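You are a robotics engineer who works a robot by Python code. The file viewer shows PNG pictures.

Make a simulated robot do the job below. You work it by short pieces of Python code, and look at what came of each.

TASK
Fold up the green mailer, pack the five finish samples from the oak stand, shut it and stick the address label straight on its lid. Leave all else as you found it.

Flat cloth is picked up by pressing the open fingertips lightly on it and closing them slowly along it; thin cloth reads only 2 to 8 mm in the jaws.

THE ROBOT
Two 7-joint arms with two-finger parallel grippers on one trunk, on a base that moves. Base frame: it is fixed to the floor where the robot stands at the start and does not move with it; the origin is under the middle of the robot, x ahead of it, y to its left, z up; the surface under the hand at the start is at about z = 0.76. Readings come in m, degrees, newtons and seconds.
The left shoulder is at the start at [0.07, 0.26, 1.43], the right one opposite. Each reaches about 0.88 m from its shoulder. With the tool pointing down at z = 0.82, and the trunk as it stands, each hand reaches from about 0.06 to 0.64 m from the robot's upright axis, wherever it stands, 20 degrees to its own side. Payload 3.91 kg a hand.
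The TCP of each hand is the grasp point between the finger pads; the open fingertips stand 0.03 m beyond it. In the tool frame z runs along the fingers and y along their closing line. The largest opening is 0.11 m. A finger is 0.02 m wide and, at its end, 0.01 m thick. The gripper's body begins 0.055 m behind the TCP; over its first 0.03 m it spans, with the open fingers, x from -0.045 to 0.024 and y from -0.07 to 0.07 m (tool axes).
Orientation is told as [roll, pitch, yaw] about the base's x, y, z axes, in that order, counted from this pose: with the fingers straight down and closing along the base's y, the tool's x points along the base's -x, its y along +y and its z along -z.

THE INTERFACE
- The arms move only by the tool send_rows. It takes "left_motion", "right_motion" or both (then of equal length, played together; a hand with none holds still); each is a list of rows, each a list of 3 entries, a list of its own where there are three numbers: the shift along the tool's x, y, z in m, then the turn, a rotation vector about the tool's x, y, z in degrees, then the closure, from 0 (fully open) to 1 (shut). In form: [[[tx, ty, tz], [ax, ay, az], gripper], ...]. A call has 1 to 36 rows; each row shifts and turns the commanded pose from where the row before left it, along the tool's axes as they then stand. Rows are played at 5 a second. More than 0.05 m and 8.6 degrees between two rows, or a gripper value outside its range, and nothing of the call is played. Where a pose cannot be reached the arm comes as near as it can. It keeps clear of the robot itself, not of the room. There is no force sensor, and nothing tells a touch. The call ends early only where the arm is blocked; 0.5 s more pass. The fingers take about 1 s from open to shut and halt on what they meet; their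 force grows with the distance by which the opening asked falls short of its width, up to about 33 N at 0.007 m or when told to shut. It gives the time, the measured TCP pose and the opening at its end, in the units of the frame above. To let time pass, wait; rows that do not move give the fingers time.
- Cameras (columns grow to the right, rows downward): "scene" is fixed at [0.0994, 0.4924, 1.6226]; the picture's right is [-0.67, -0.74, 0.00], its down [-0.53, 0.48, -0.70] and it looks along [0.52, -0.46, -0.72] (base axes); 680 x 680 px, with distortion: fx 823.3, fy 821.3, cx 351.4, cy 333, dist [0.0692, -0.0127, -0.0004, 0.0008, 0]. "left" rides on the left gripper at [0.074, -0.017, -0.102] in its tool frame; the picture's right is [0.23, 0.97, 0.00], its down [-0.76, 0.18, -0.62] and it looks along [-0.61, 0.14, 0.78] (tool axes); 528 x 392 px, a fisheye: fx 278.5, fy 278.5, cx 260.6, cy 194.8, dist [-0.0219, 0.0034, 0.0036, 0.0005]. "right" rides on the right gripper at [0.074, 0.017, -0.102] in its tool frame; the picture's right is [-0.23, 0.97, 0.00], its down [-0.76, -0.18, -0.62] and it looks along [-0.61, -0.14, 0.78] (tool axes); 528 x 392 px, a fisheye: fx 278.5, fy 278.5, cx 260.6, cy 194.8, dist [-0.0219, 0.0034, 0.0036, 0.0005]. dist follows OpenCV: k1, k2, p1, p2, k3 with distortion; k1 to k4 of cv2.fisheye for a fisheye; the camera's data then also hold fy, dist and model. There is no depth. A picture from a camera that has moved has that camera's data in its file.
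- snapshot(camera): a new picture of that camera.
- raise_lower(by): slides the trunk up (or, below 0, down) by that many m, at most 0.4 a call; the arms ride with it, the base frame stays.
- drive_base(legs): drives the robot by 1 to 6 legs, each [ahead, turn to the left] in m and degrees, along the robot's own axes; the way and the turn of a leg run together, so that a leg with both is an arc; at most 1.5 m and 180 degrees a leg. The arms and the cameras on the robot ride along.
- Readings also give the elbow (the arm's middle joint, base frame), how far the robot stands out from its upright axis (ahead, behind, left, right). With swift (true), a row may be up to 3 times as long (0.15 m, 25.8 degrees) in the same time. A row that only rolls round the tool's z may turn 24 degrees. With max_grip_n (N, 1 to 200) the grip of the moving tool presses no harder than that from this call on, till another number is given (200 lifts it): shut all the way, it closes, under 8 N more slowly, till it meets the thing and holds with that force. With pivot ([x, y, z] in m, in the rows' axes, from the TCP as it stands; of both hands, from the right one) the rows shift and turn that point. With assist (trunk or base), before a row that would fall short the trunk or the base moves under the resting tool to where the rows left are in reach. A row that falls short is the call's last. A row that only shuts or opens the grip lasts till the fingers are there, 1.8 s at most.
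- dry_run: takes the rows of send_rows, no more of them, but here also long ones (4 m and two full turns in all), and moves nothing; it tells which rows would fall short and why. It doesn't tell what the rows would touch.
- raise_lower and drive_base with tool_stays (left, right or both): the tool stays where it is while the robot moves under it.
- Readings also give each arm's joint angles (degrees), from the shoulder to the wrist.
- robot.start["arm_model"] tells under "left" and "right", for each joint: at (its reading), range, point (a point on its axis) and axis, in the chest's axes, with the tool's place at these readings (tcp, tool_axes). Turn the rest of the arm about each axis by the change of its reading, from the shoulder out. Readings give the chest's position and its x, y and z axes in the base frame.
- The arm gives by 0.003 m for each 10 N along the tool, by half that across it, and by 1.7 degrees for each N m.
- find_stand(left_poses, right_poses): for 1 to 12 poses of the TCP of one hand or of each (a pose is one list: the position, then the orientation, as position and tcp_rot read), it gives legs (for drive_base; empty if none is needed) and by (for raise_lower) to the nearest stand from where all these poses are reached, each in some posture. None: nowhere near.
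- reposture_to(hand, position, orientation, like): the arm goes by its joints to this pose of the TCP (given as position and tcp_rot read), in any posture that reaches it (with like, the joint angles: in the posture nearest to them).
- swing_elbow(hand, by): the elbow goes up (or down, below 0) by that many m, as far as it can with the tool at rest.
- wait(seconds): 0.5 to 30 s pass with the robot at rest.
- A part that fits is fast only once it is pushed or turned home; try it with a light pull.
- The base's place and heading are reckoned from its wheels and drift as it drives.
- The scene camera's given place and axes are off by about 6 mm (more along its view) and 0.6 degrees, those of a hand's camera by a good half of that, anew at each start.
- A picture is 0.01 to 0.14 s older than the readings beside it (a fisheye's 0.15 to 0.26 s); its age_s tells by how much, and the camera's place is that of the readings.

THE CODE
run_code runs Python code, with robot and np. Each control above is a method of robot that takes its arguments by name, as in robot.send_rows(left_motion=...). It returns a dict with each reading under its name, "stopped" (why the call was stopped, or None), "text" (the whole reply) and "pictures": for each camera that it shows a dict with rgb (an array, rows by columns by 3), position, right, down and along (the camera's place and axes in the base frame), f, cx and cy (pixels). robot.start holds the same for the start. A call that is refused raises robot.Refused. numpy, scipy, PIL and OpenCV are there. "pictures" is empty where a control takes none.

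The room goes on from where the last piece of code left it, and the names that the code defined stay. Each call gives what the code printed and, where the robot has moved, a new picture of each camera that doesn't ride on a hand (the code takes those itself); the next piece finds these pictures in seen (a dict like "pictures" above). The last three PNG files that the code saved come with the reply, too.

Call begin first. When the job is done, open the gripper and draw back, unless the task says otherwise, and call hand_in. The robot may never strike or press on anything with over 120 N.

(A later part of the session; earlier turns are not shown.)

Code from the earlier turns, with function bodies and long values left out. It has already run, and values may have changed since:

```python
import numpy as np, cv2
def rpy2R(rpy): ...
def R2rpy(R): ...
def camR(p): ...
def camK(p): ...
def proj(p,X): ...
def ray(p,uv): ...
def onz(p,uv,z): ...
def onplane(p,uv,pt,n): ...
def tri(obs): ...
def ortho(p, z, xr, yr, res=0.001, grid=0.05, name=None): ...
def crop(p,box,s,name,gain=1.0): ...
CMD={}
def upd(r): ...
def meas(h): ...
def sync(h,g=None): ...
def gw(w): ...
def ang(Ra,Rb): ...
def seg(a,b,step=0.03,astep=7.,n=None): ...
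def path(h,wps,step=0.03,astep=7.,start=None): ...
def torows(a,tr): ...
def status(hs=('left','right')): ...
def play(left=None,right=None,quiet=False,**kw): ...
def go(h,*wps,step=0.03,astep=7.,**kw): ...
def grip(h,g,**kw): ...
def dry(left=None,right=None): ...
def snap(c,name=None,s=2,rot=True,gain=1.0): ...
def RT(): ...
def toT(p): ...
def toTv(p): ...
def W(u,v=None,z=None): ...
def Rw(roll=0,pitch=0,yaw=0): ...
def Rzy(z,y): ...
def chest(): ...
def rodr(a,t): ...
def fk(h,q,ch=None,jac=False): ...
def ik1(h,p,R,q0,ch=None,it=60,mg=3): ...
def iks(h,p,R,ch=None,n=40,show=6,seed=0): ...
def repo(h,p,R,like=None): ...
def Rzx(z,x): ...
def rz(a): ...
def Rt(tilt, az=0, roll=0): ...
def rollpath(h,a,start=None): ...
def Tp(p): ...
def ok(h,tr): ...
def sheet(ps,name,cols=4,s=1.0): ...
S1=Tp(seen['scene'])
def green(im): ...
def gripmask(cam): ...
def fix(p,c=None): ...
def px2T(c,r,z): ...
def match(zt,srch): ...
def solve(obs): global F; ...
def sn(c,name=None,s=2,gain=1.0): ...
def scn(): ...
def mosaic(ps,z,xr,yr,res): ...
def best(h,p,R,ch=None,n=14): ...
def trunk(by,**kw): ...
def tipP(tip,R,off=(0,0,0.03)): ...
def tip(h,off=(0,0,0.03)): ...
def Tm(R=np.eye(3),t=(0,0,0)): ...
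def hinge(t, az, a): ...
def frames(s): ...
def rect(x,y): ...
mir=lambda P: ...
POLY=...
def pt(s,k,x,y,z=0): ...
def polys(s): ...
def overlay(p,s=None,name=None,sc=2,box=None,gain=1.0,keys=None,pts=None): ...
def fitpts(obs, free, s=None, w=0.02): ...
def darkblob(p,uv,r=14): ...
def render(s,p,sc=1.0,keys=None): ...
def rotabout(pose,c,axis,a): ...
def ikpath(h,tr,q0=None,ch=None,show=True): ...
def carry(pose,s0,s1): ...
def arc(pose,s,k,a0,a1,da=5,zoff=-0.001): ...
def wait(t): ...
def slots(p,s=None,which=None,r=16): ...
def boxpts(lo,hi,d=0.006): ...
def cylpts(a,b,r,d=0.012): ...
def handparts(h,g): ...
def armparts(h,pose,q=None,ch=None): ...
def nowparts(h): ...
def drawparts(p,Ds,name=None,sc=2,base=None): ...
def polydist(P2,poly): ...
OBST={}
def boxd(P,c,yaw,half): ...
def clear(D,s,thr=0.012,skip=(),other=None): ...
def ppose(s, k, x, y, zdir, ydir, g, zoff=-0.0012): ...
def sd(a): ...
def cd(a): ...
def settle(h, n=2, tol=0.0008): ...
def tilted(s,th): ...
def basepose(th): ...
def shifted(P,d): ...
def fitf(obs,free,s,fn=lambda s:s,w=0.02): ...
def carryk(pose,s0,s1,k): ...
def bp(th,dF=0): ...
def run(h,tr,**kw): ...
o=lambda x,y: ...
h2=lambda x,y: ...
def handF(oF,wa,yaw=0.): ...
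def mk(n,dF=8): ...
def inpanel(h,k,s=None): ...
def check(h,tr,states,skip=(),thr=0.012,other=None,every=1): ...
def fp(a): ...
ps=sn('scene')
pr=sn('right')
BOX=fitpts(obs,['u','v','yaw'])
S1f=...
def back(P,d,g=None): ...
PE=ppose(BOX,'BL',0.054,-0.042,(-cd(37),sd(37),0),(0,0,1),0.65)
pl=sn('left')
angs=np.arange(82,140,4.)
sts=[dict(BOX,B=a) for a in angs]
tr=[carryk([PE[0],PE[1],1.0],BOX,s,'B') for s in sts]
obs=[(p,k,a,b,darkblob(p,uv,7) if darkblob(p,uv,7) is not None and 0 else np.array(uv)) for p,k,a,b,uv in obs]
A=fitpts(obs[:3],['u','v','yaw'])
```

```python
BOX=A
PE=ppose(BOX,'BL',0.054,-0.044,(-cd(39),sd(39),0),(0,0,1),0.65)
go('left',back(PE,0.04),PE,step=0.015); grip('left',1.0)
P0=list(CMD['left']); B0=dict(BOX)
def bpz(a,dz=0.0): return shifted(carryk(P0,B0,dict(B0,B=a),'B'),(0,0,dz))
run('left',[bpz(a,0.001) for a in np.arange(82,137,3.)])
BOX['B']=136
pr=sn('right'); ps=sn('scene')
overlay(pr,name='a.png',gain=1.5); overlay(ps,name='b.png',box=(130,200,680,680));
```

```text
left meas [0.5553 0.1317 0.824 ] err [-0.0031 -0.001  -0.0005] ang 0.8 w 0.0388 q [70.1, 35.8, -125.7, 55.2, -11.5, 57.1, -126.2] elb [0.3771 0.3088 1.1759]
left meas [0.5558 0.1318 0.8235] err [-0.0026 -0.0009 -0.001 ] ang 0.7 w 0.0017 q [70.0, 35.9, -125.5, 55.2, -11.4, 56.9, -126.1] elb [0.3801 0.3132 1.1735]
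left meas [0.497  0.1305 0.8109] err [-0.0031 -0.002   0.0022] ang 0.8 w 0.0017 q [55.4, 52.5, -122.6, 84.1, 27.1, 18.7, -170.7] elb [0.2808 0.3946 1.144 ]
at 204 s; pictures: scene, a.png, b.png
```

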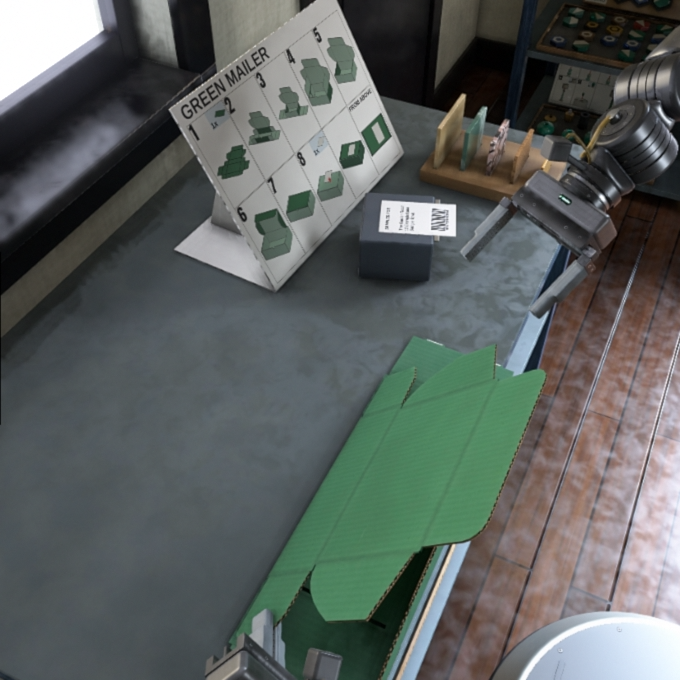

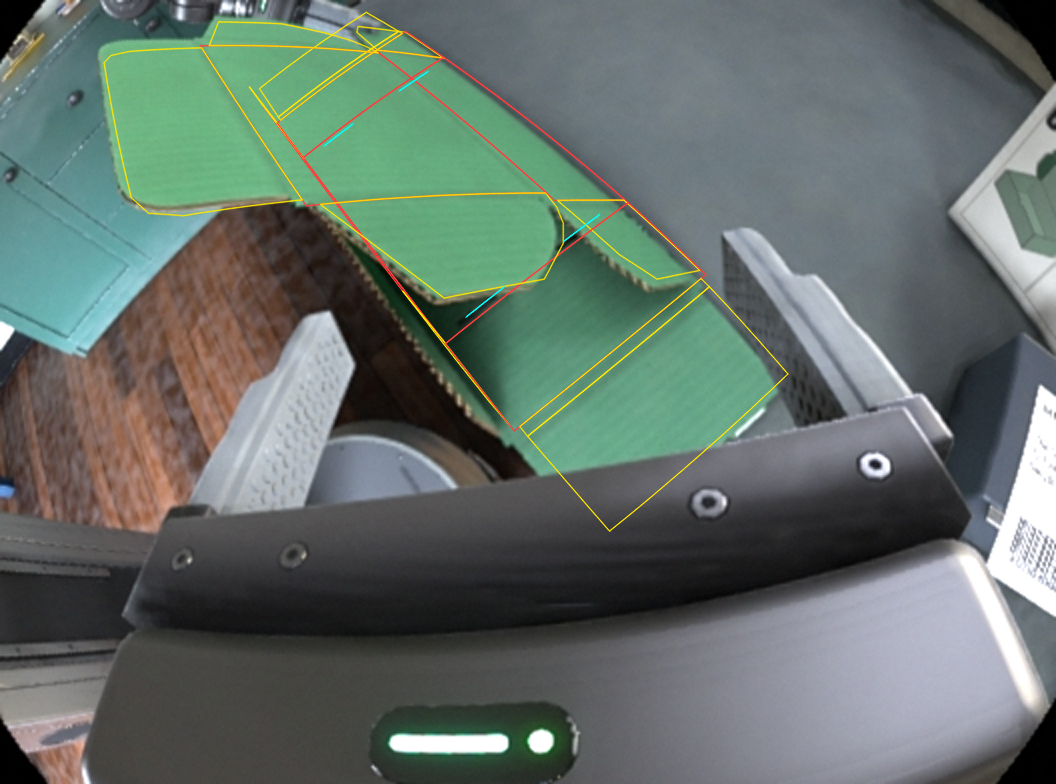

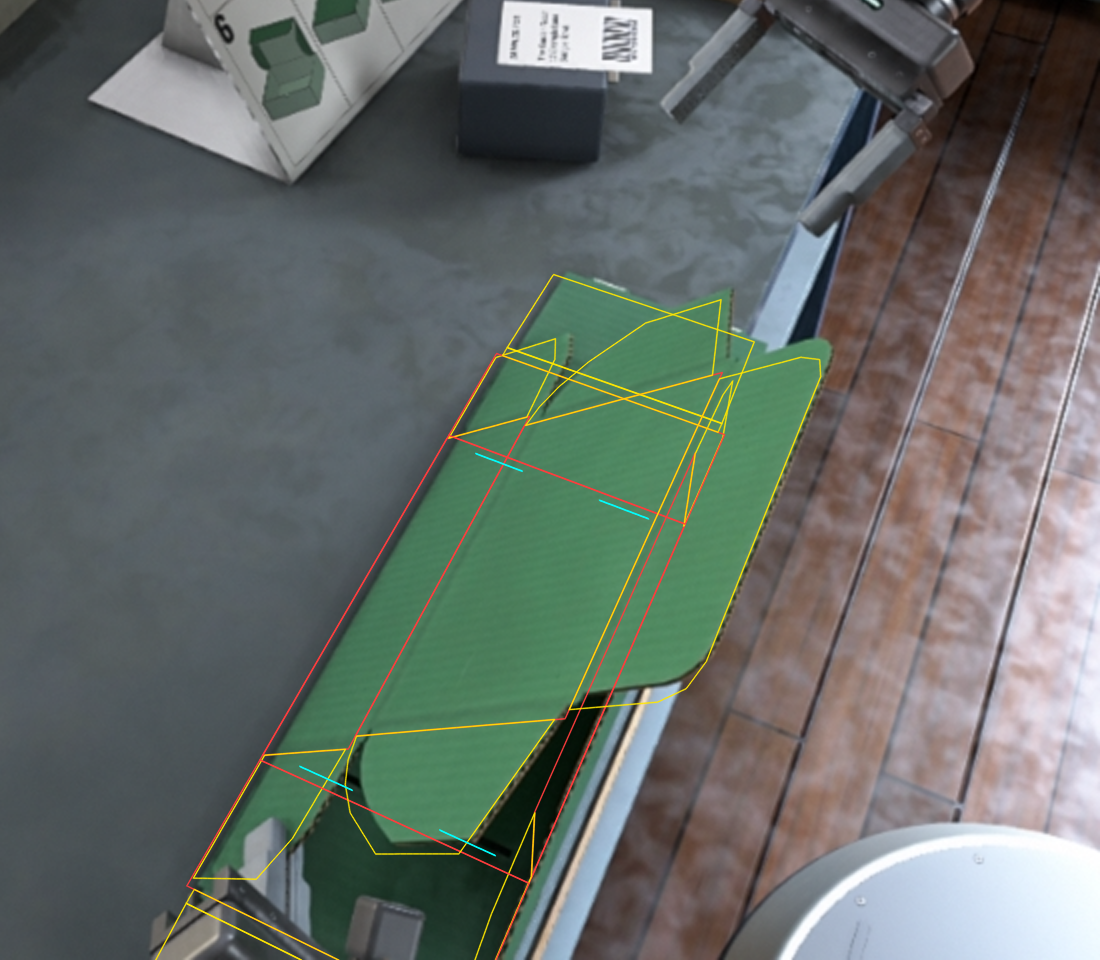

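```python
run('left',[bpz(a,0.001) for a in np.arange(132,91,-4.)])
BOX['B']=92
P0=list(CMD['left']); B0=dict(BOX)
angs=np.arange(5,140,5.); sts=[dict(BOX,BL=a) for a in angs]
tr=[carryk(P0,B0,s,'BL') for s in sts]
qs=check('left',tr,sts,skip=[('f','BL')],thr=0.02,other=nowparts('right')); ok('left',tr)
print([np.round(q) for q,_ in qs[::5]])
pl=sn('left'); overlay(pl,name='a.png',gain=1.2); ps=sn('scene'); overlay(ps,name='b.png',box=(130,200,680,680));
```

```text
left meas [0.5404 0.1335 0.8291] err [-0.0031  0.0008  0.002 ] ang 0.6 w 0.0018 q [70.4, 43.8, -123.4, 69.9, -6.9, 41.6, -135.8] elb [0.3503 0.3532 1.1863]
check left 27 {('body', 'FL'): (-1, 12), ('body', 'F'): (-1, 17), 'NOIK': [19, 20, 21, 22, 23, 24, 25, 26], ('neck', 'F'): (18, 23)}
['left hand would fall short: row 21, 22, 23, 24, 25, 26, 27 (row 21: joint 5, 7 at its end (1 is at the shoulder); short by 0.007 m and 5.0 degrees; another posture of the arm reaches the last pose; with assist the robot looks for a place from which the rows are in reach)']
[array([  69.,   47., -121.,   74.,   -5.,   36., -133.]), array([  59.,   56., -114.,   94.,    5.,    5., -123.]), array([  48.,   55., -110.,  108.,   21.,  -26., -119.]), array([  36.,   43., -105.,  112.,   52.,  -53., -133.]), array([  14.,   21.,  -75.,  103.,   81.,  -56., -169.]), array([   8.,   -6.,  -48.,   79.,   81.,  -37., -169.])]
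at 207 s; pictures: scene, a.png, b.png
```

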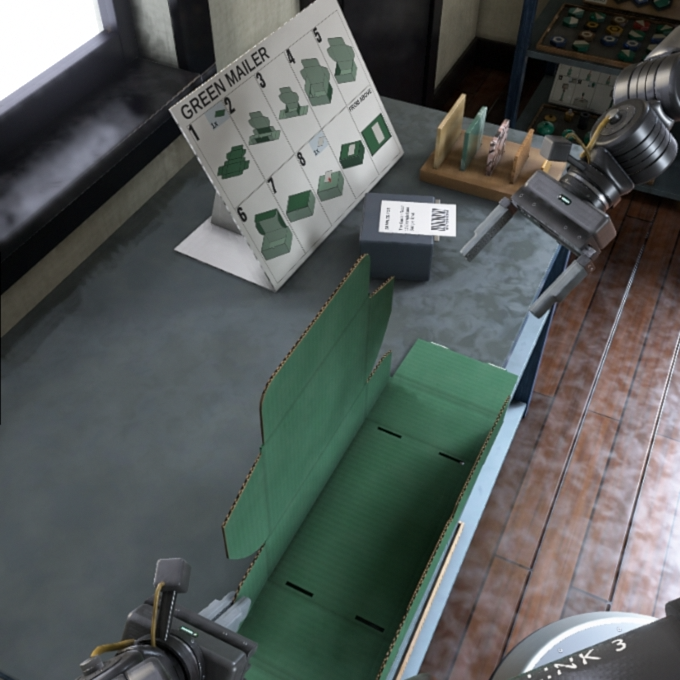

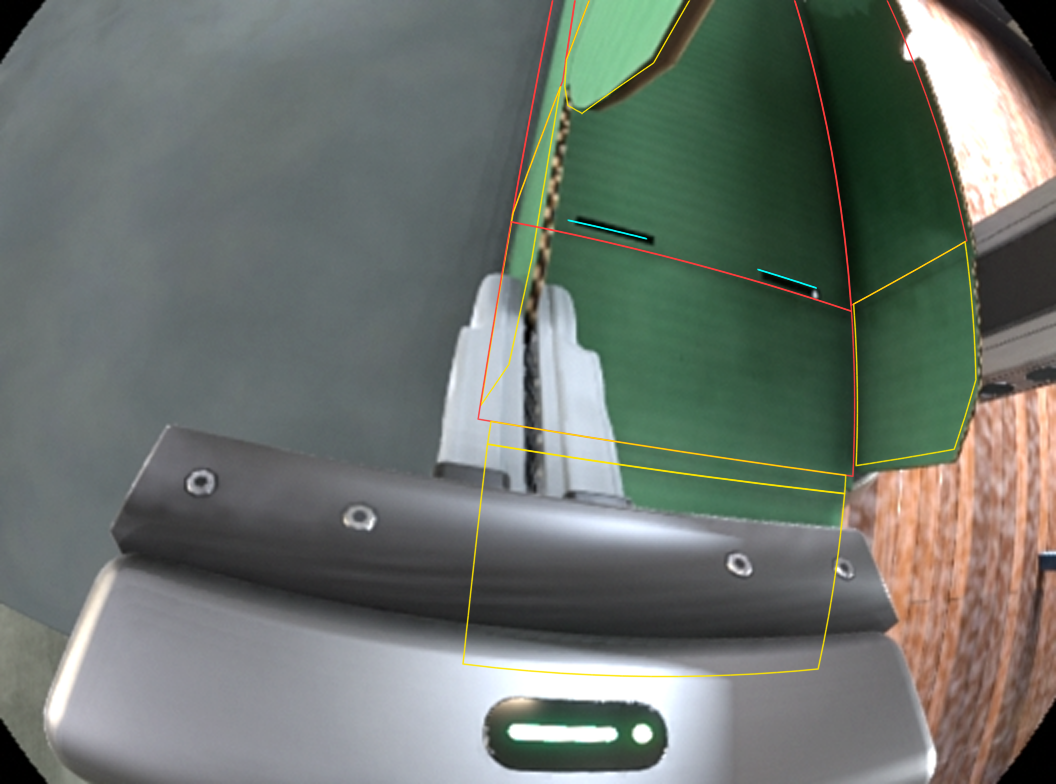

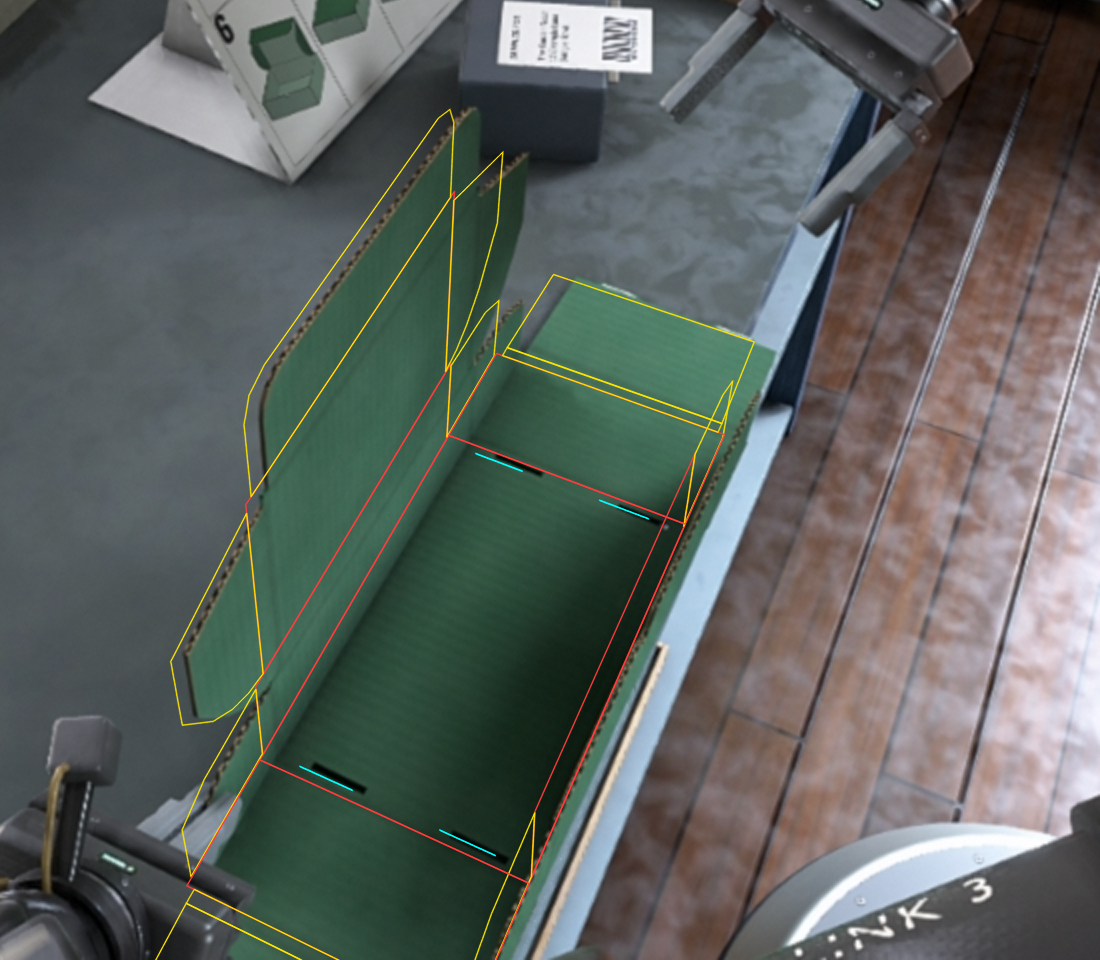

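```python
grip('left',0.9,quiet=True); grip('left',0.6,quiet=True)
go('left',back(CMD['left'],0.075),quiet=True)
pl=sn('left'); ps=sn('scene'); pr=sn('right')
BOX.update(u=0.455,v=-0.07,yaw=-1.5)
BOX=fitpts(slots(ps,r=10),['u','v','yaw'])
overlay(pl,name='a.png',gain=1.2); overlay(pr,name='c.png',gain=1.4); overlay(ps,name='b.png',box=(130,200,680,680));
```

```text
{'u': 0.4543, 'v': -0.068, 'yaw': -1.2815} res [ 0.  -0.   0.5  0.5 -0.1 -0.2 -0.4 -0.5]
at 209 s; pictures: scene, a.png, c.png, b.png
```

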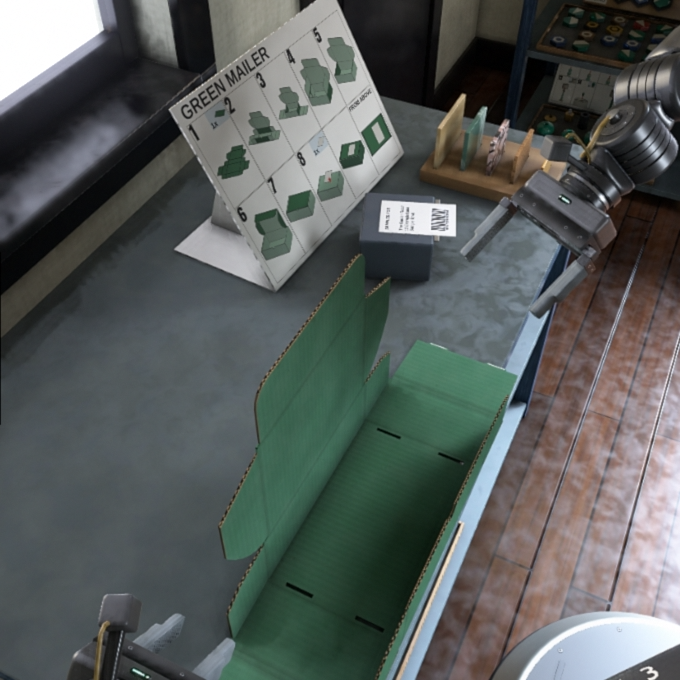

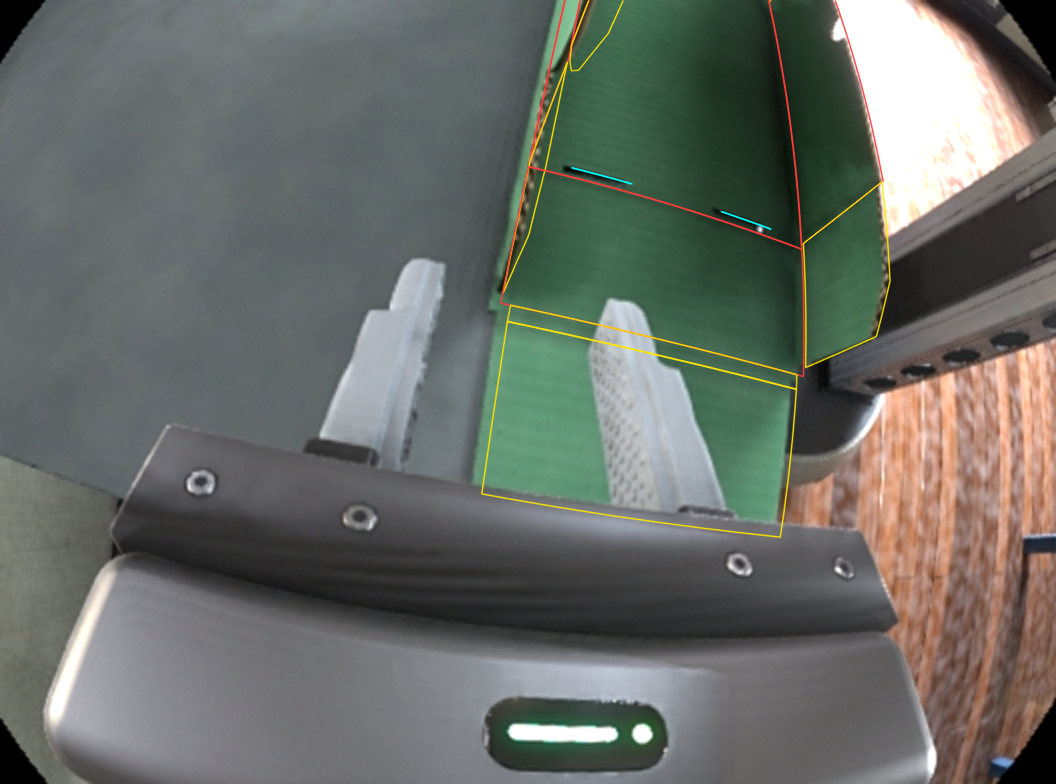

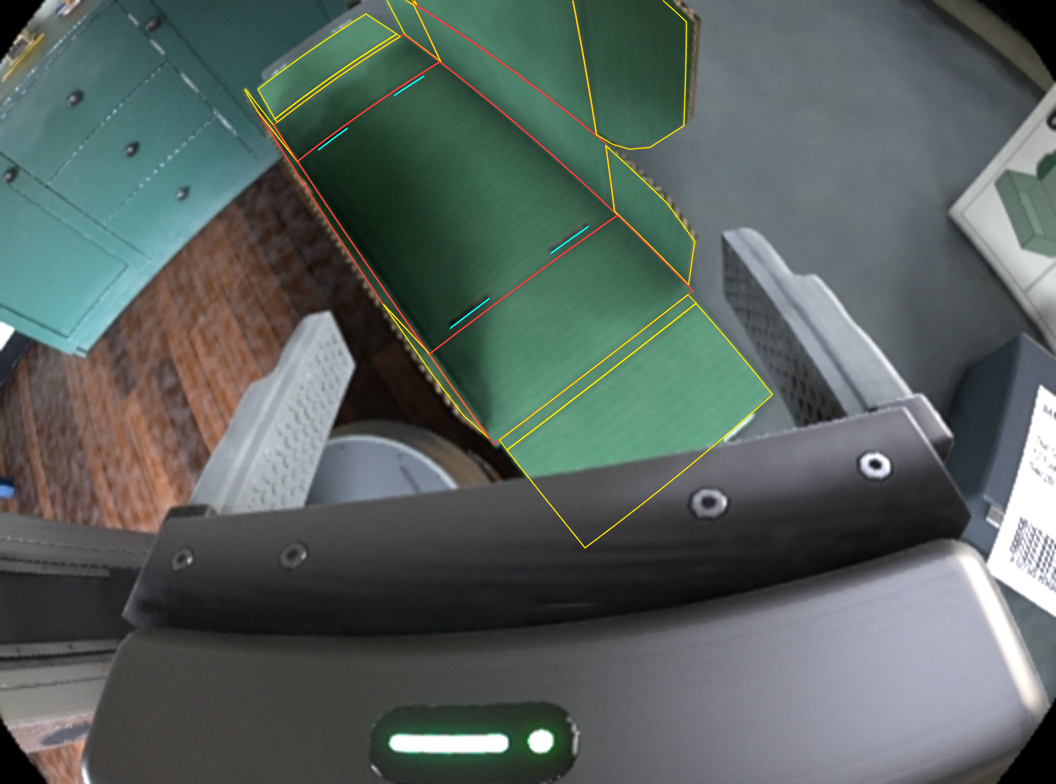

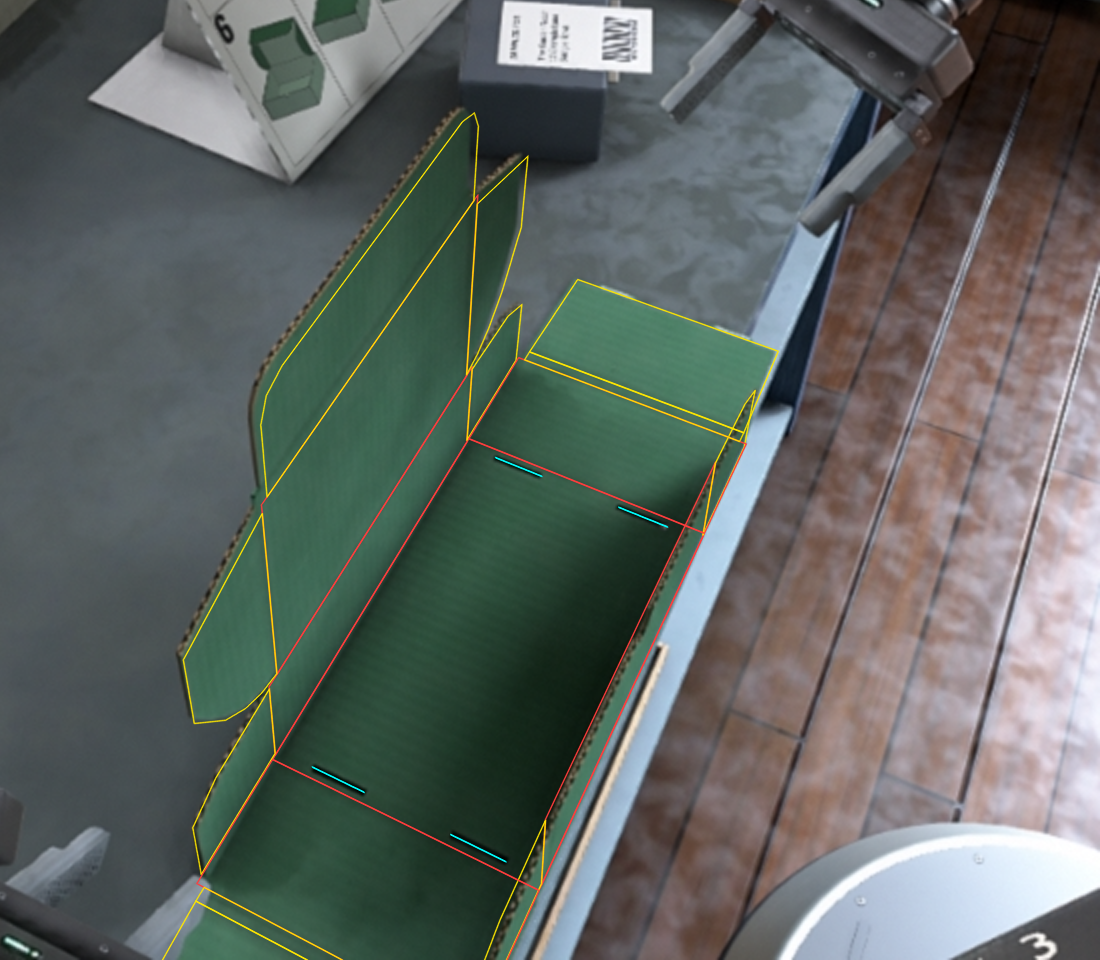

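```python
BOX.update(u=0.456,v=-0.067,B=91,F=91)
lib9=r'''
def touch(h,s,k,x,y,R,g=1.0,side=-1,gap=0.0,parts=('f+','f-'),off=(0,0,0.03)):
    # pose whose fingertip is at (x,y) of panel k and whose fingers just touch its outer (side -1) or inner (side 1) face
    T=frames(s)[k]; n=T[:3,2]; p=tipP((T@[x,y,0,1])[:3],R,off)
    H=handparts(h,g); Q=(toT(np.concatenate([H[a] for a in parts])@R.T+p)-T[:3,3])@T[:3,:3]
    Q=Q[polydist(Q[:,:2],POLY[k])<1e-6]
    d=(-0.0026-gap-Q[:,2].max()) if side<0 else (gap-Q[:,2].min())
    return [p+W(n*d),R,g]
def dens(h,tr,step=0.02,astep=6,start=None): return path(h,tr,step,astep,start)
def bpt(a,b,z=0,s=None): return pt(s or BOX,'base',a,b,z)
def Rb(tilt,az=0,roll=0): return Rt(tilt,az+BOX['yaw'],roll)
def up(P,d,g=None): return [P[0]+np.array([0,0,d]),P[1],P[2] if g is None else g]
'''
open('lib9.py','w').write(lib9); exec(lib9)
PH=touch('right',BOX,'base',0.003,-0.055,Rb(20,90),g=0.36,side=1,gap=-0.003)
trh=path('right',[up(PH,0.12),up(PH,0.01)])
q=check('right',trh,BOX,skip=[('f','base'),('f','table')],thr=0.02); DH=armparts('right',PH,q[-1][0]); print(np.round(q[-1][0])); ok('right',trh)
angs=np.arange(0,141,7.)
sts=[dict(BOX,BL=a) for a in angs]
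for roll in (90,-90):
    tr=[touch('left',s,'BL',0.058,-0.038,Rb(50,-90+25*min(1,a/90),roll)) for a,s in zip(angs,sts)]
    print('roll',roll,toT(tr[0][1][:,0])); q=check('left',tr,sts,skip=[('f','BL')],thr=0.015,other=DH); print(np.round(q[0][0]),np.round(q[-1][0]))
```

```text
check right 11 {('body', 'lid'): (19, 6), ('body', 'tuck'): (19, 6), ('body', 'DR'): (19, 6)}
[  69.    8. -110.   85.  -45.  -14. -108.]
roll 90 [-0.9997  0.0224  0.    ]
check left 21 {'NOIK': [0, 1, 2, 3, 4, 5, 6, 7, 8, 9, 10, 11, 12, 13, 14, 15, 16, 17, 18, 19, 20]}
[  51.   24. -144.    5.   81.   65. -146.] [  41.   20. -144.    5.   81.   45. -140.]
roll -90 [ 0.9997 -0.0224  0.    ]
check left 21 {}
[  63.   41. -103.   60.  -33.   43.  -62.] [ 45.  50. -89.  98. -15.  -2. -41.]
at 209 s; pictures: scene
```

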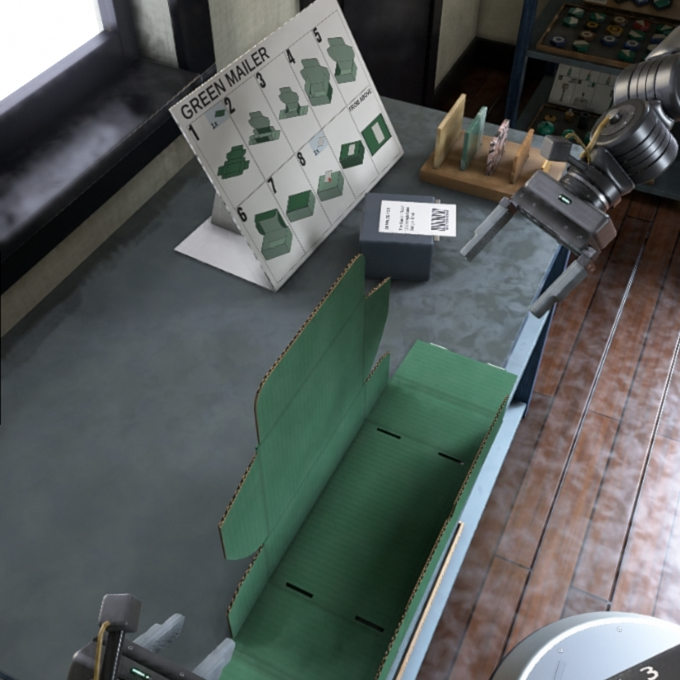

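```python
run('right',trh,quiet=True); go('right',PH,step=0.005)
def earBL(a,gap=0.): return touch('left',dict(BOX,BL=a),'BL',0.058,-0.038,Rb(50,-90+25*min(1,a/90),-90),gap=gap)
P=earBL(0,0.015)
tr=path('left',[back(P,0.06,1.0),P]); check('left',tr,BOX); run('left',tr,quiet=True)
run('left',dens('left',[earBL(a) for a in np.arange(0,141,7.)]))
ps=sn('scene'); pl=sn('left'); S=dict(BOX,BL=140)
overlay(pl,S,name='a.png',gain=1.2)
run('left',dens('left',[earBL(a) for a in np.arange(133,69,-7.)]))
pl=sn('left'); S=dict(BOX,BL=90)
overlay(pl,S,name='b.png',gain=1.2);
```

```text
right meas [ 0.4544 -0.1306  0.7954] err [-0.0032  0.0017  0.0036] ang 0.2 w 0.0703 q [68.0, 7.5, -111.1, 84.1, -43.7, -13.8, -109.1] elb [ 0.4232 -0.4307  1.1458]
check left 15 {}
left meas [0.4785 0.045  0.8199] err [-0.0039  0.006   0.0002] ang 0.8 w 0.0001 q [44.1, 50.9, -87.7, 98.1, -14.8, -0.6, -41.3] elb [0.2653 0.3862 1.1141]
left meas [0.4815 0.1095 0.8205] err [-0.0019  0.0005  0.0009] ang 0.8 w 0.0001 q [46.7, 55.5, -88.5, 91.8, -19.9, 12.9, -46.7] elb [0.2589 0.4022 1.137 ]
at 224 s; pictures: scene, a.png, b.png
```

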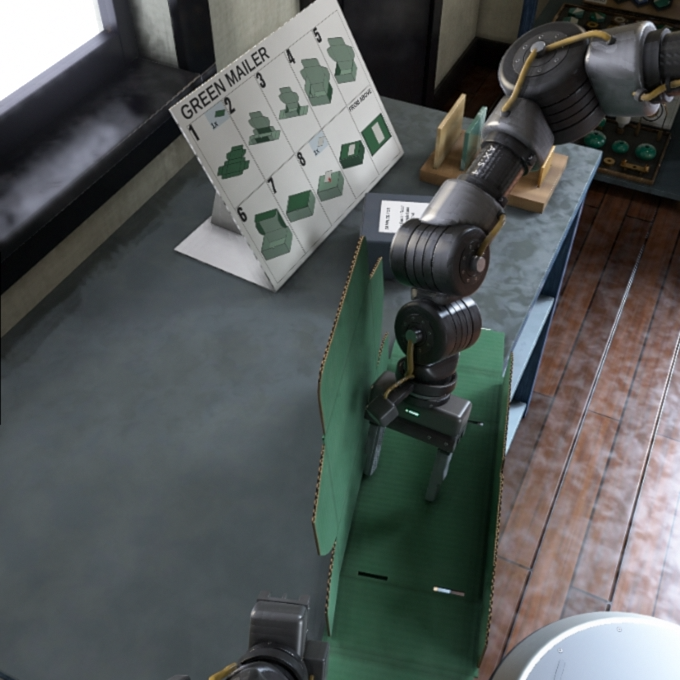

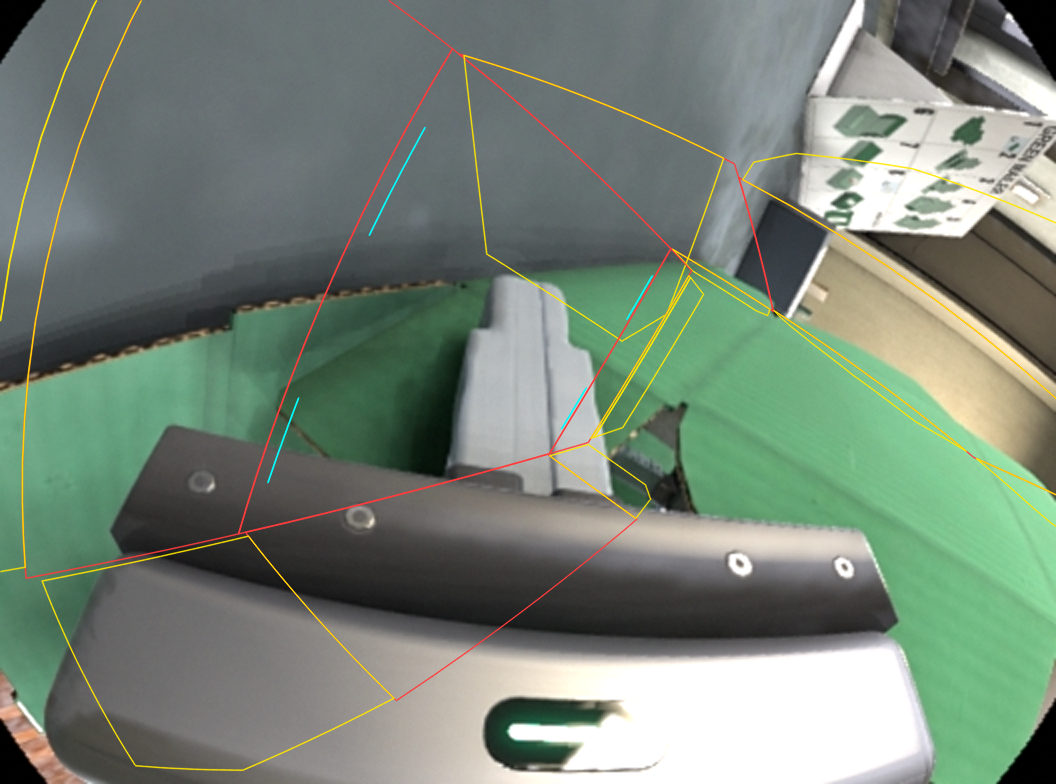

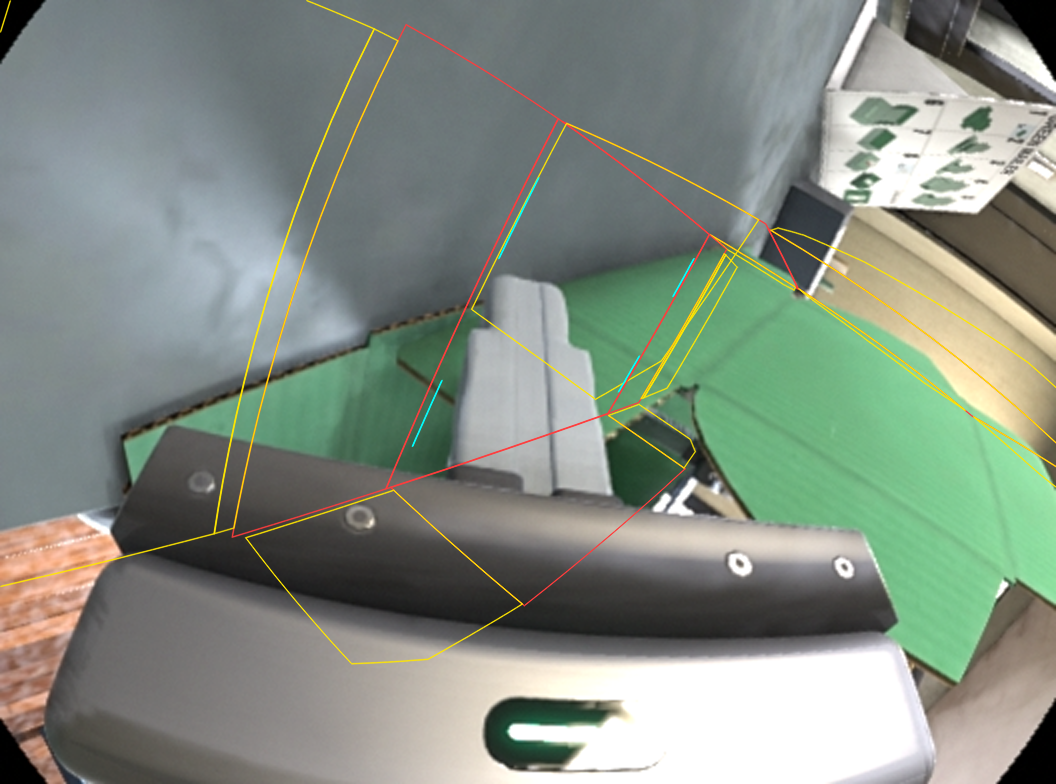

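```python
ps=sn('scene'); pr=sn('right')
obs=[(ps,'base',0.043,0.119,(373,575.5)),(ps,'base',-0.043,0.119,(449,591.5)),(ps,'base',-0.043,-0.119,(472,422.5))]
S=fitpts(obs[:2],['u','v','yaw'],dict(BOX,yaw=25,u=0.43,BL=10),w=0.001)
overlay(ps,S,name='b.png',box=(230,200,680,680),sc=2.5); overlay(pr,S,name='c.png',gain=1.5); overlay(pl,S,name='a.png');
print(tip('right'),R2rpy(RT().T@meas('right')[1]))
```

```text
{'u': 0.417, 'v': -0.1257, 'yaw': 12.891} res [-0.2 -0.   0.2  0. ]
[ 0.4551 -0.1198  0.7671] [  0.1  20.1 -91.2]
at 224 s; pictures: b.png, c.png, a.png
```

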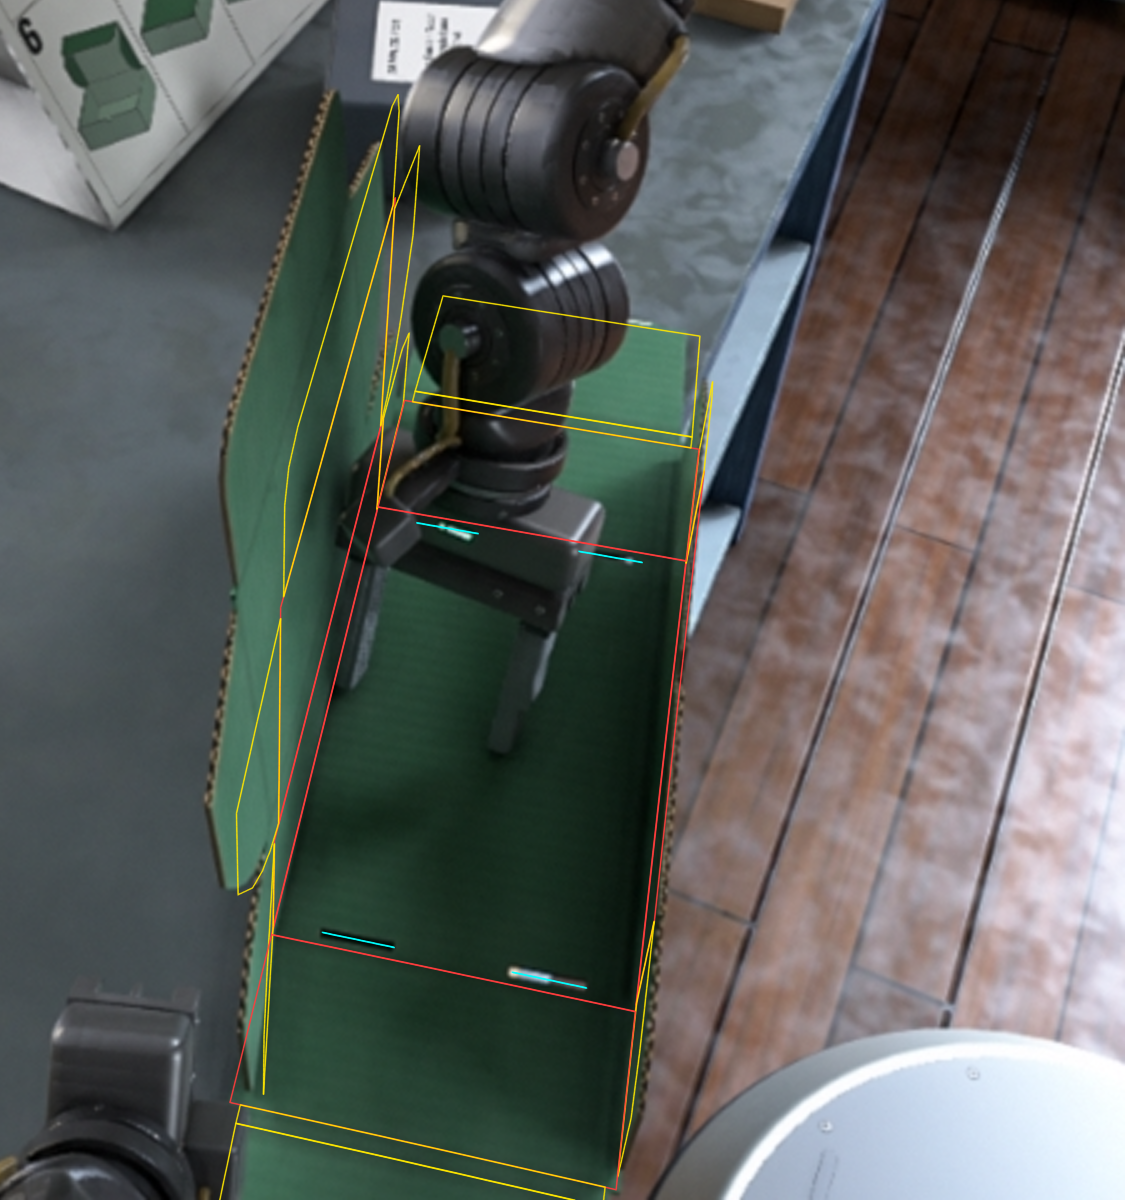

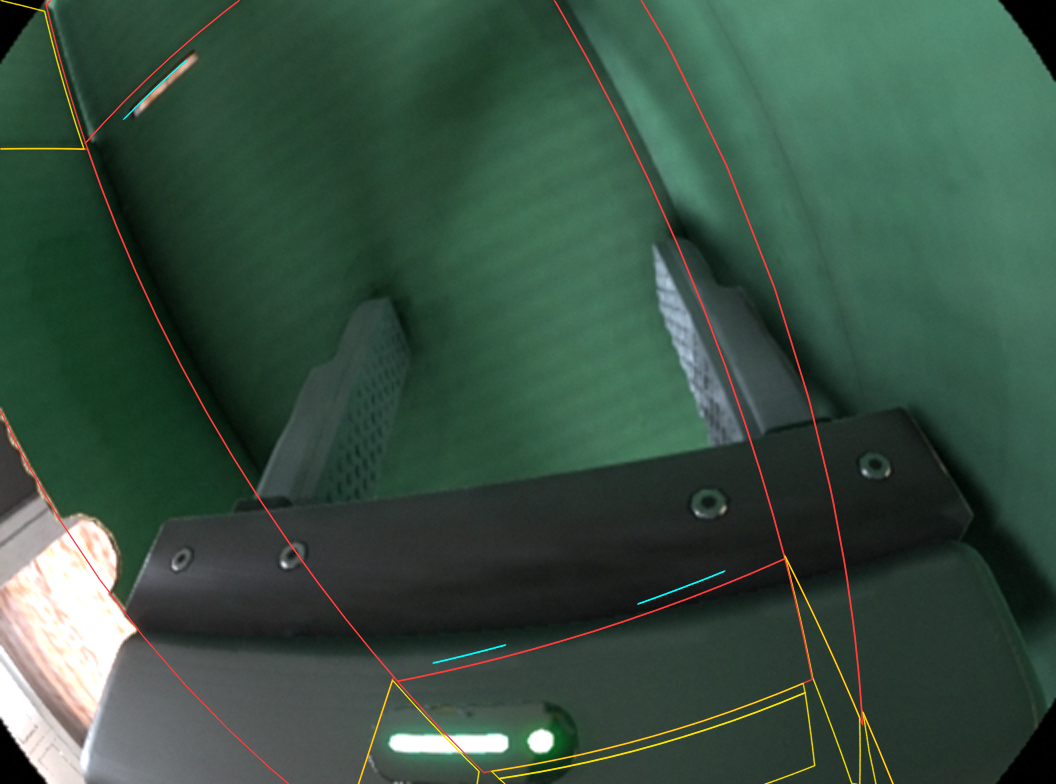

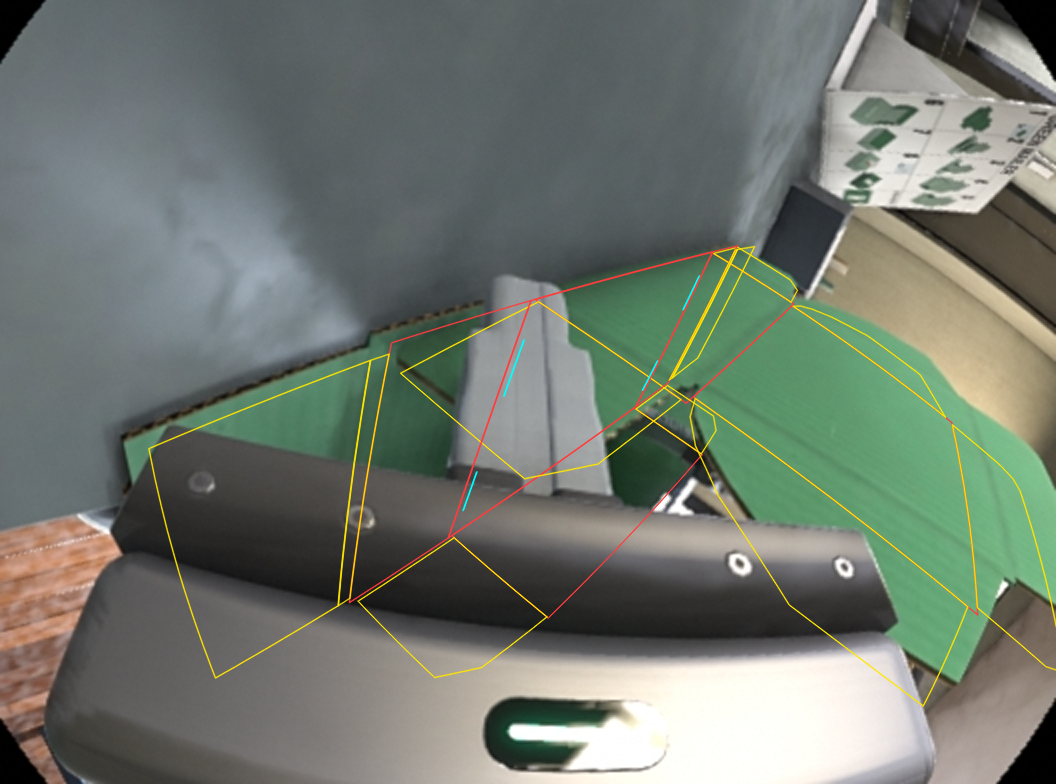

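```python
BOX=S
go('left',shifted(CMD['left'],(0.02,0.03,0.01)),back(shifted(CMD['left'],(0.02,0.03,0.01)),0.06),quiet=True)
go('right',up(CMD['right'],0.006),shifted(CMD['right'],(-0.03,-0.005,0.012)),shifted(CMD['right'],(-0.035,-0.02,0.13)),step=0.015)
ps=sn('scene'); pr=sn('right')
BOX=fitpts(slots(ps,r=10,which=['BL','FL']),['u','v','yaw'],w=0.001)
overlay(ps,name='b.png',box=(230,200,680,680),sc=2.5); overlay(pr,name='c.png',gain=1.5);
```

```text
right meas [ 0.4195 -0.1516  0.9235] err [-0.003   0.0007  0.0017] ang 0.3 w 0.0705 q [80.7, 13.0, -105.3, 110.0, -56.0, -16.3, -88.4] elb [ 0.443  -0.4673  1.2299]
{'u': 0.4091, 'v': -0.1274, 'yaw': 12.9351} res [-6.8 -0.9  6.9  1.4]
at 228 s; pictures: scene, b.png, c.png
```

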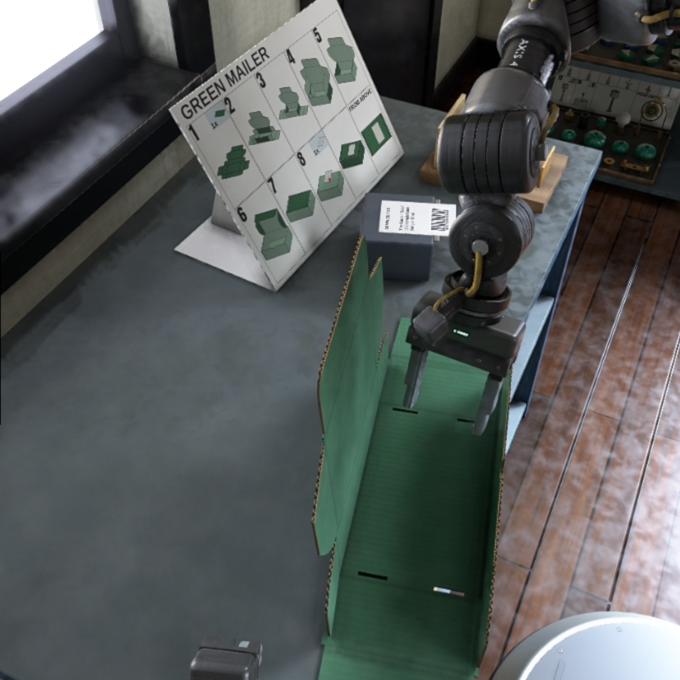

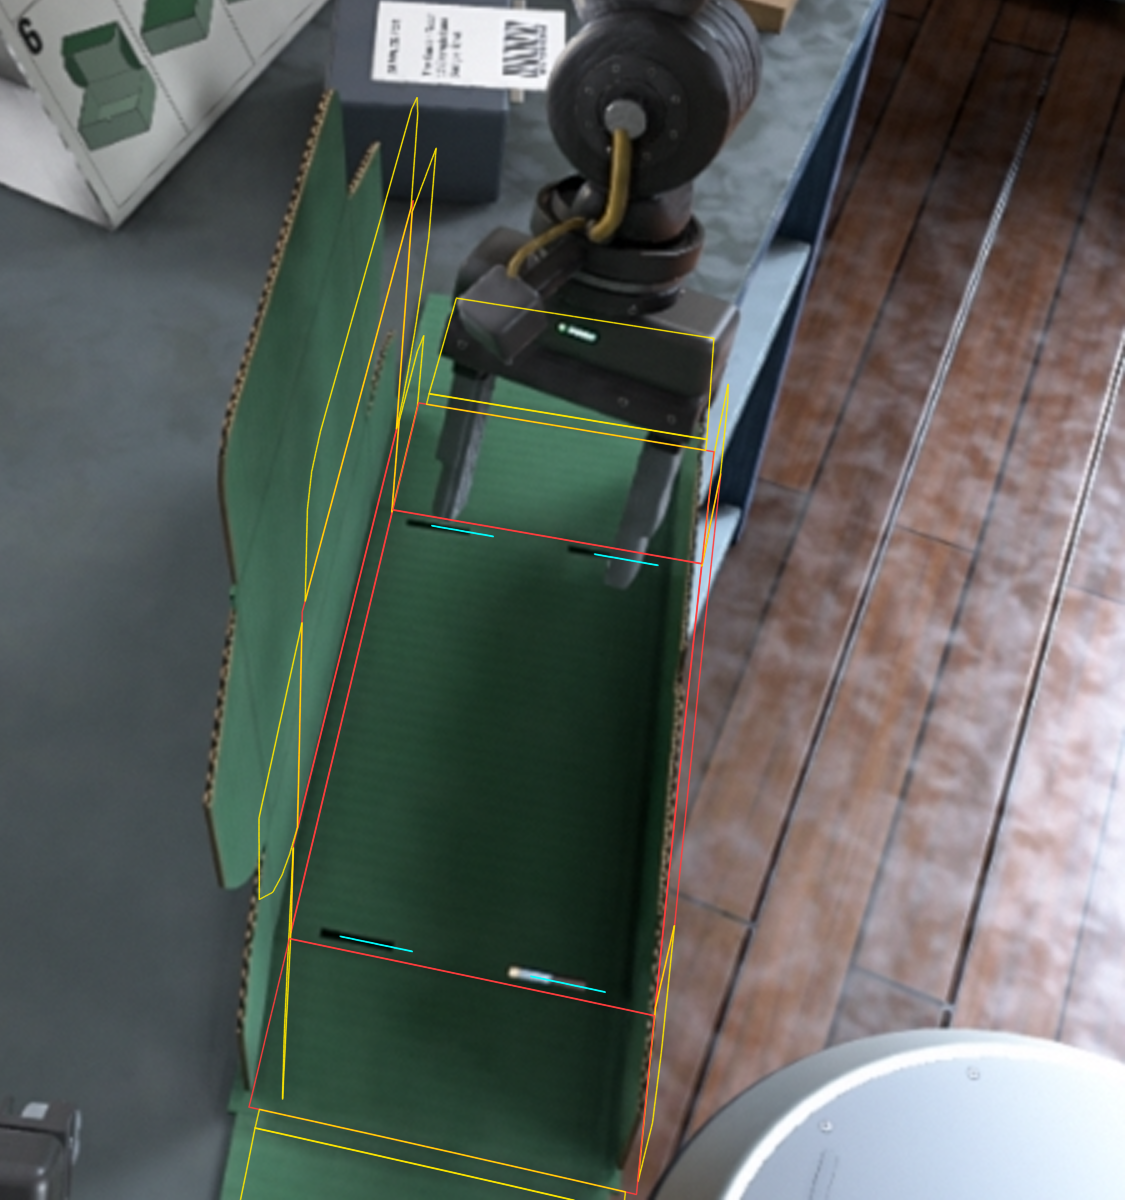

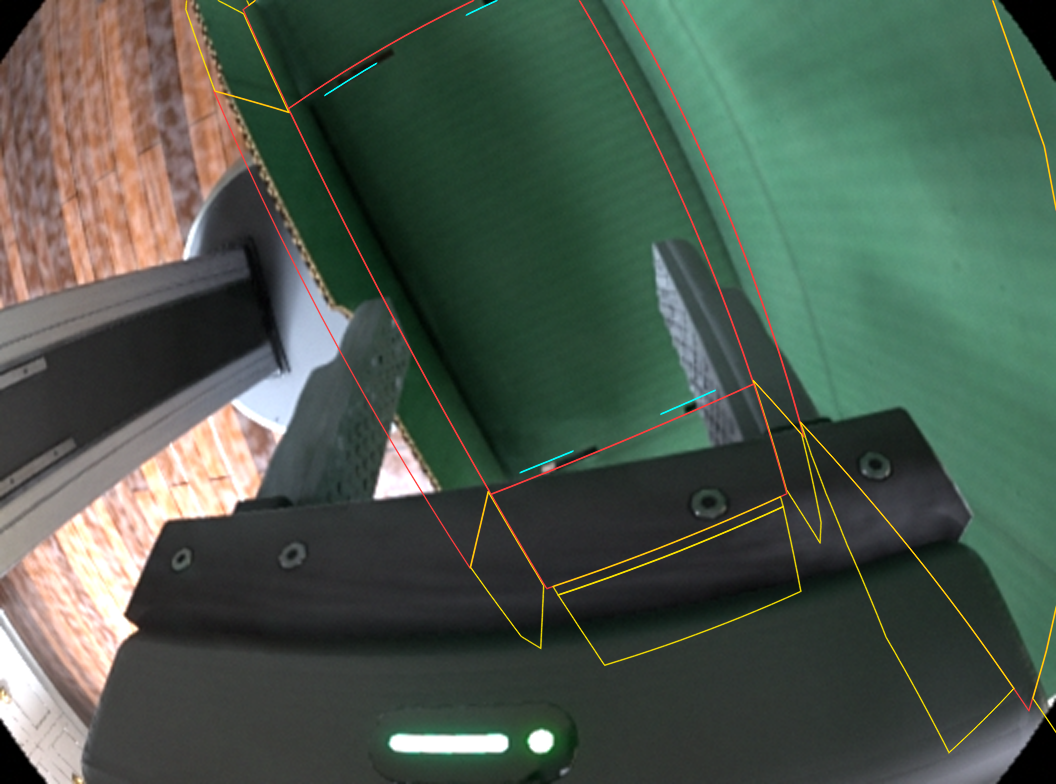

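```python
def darkblob(p,uv,r=14):
    f=p['rgb'].astype(float); g=np.clip(f[...,1]-(f[...,0]+f[...,2])/2,0,None); c,rw=np.round(uv).astype(int)
    if c<r or rw<r or c>=g.shape[1]-r or rw>=g.shape[0]-r: return None
    g=cv2.GaussianBlur(g.astype(np.float32),(0,0),0.7); bg=cv2.morphologyEx(g,cv2.MORPH_CLOSE,np.ones((9,9)))
    d=((bg-g)/(bg+5))[rw-r:rw+r+1,c-r:c+r+1]; m=(d>0.5*d.max()).astype(np.uint8)
    n,lab,st,cen=cv2.connectedComponentsWithStats(m)
    if n<2: return None
    k=1+np.argmax(st[1:,4]); return cen[k]+[c-r,rw-r]
obs=[(ps,'base',0.043,0.119,(373,575)),(ps,'base',-0.043,0.119,(449,591.3)),(ps,'base',0.043,-0.119,(405.3,410)),(ps,'base',-0.043,-0.119,(471,421))]
BOX=fitpts(obs,['u','v','yaw'],w=0.001)
fitpts(slots(ps,r=20,which=['BL','FL']),['u','v','yaw'],w=0.001)
o=lambda x,y:(230+x/2.5-0.3,200+y/2.5-0.3)
BOX=fitpts([(ps,'DL',0.07,-0.128,o(208,800)),(ps,'DR',0.07,0.128,o(378,143)),(ps,'lid',0.158,0.114,o(233,595))],['B'])
BOX['F']=92
PF=ppose(BOX,'F',0.052,0.04,(-cd(20),-sd(20),0),(0,0,1),0.6); print(toT(PF[1][:,0]))
tr=path('right',[back(PF,0.05),PF],step=0.015)
check('right',tr,BOX,skip=[('f','F')]); ok('right',tr)
overlay(pr,name='c.png',gain=1.5);
```

```text
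{'u': 0.4191, 'v': -0.1258, 'yaw': 13.7534} res [-0.4  0.5  0.2 -0.8  0.3  0.4 -0.1  0.1]
{'u': 0.4185, 'v': -0.1256, 'yaw': 13.5134} res [-0.3 -0.   0.3  0.1]
{'B': 87.1137} res [-3.3  3.3  0.9 -0.8  1.6  2.7]
[-0.2118  0.9156  0.3418]
check right 11 {}
at 228 s; pictures: scene, c.png
```

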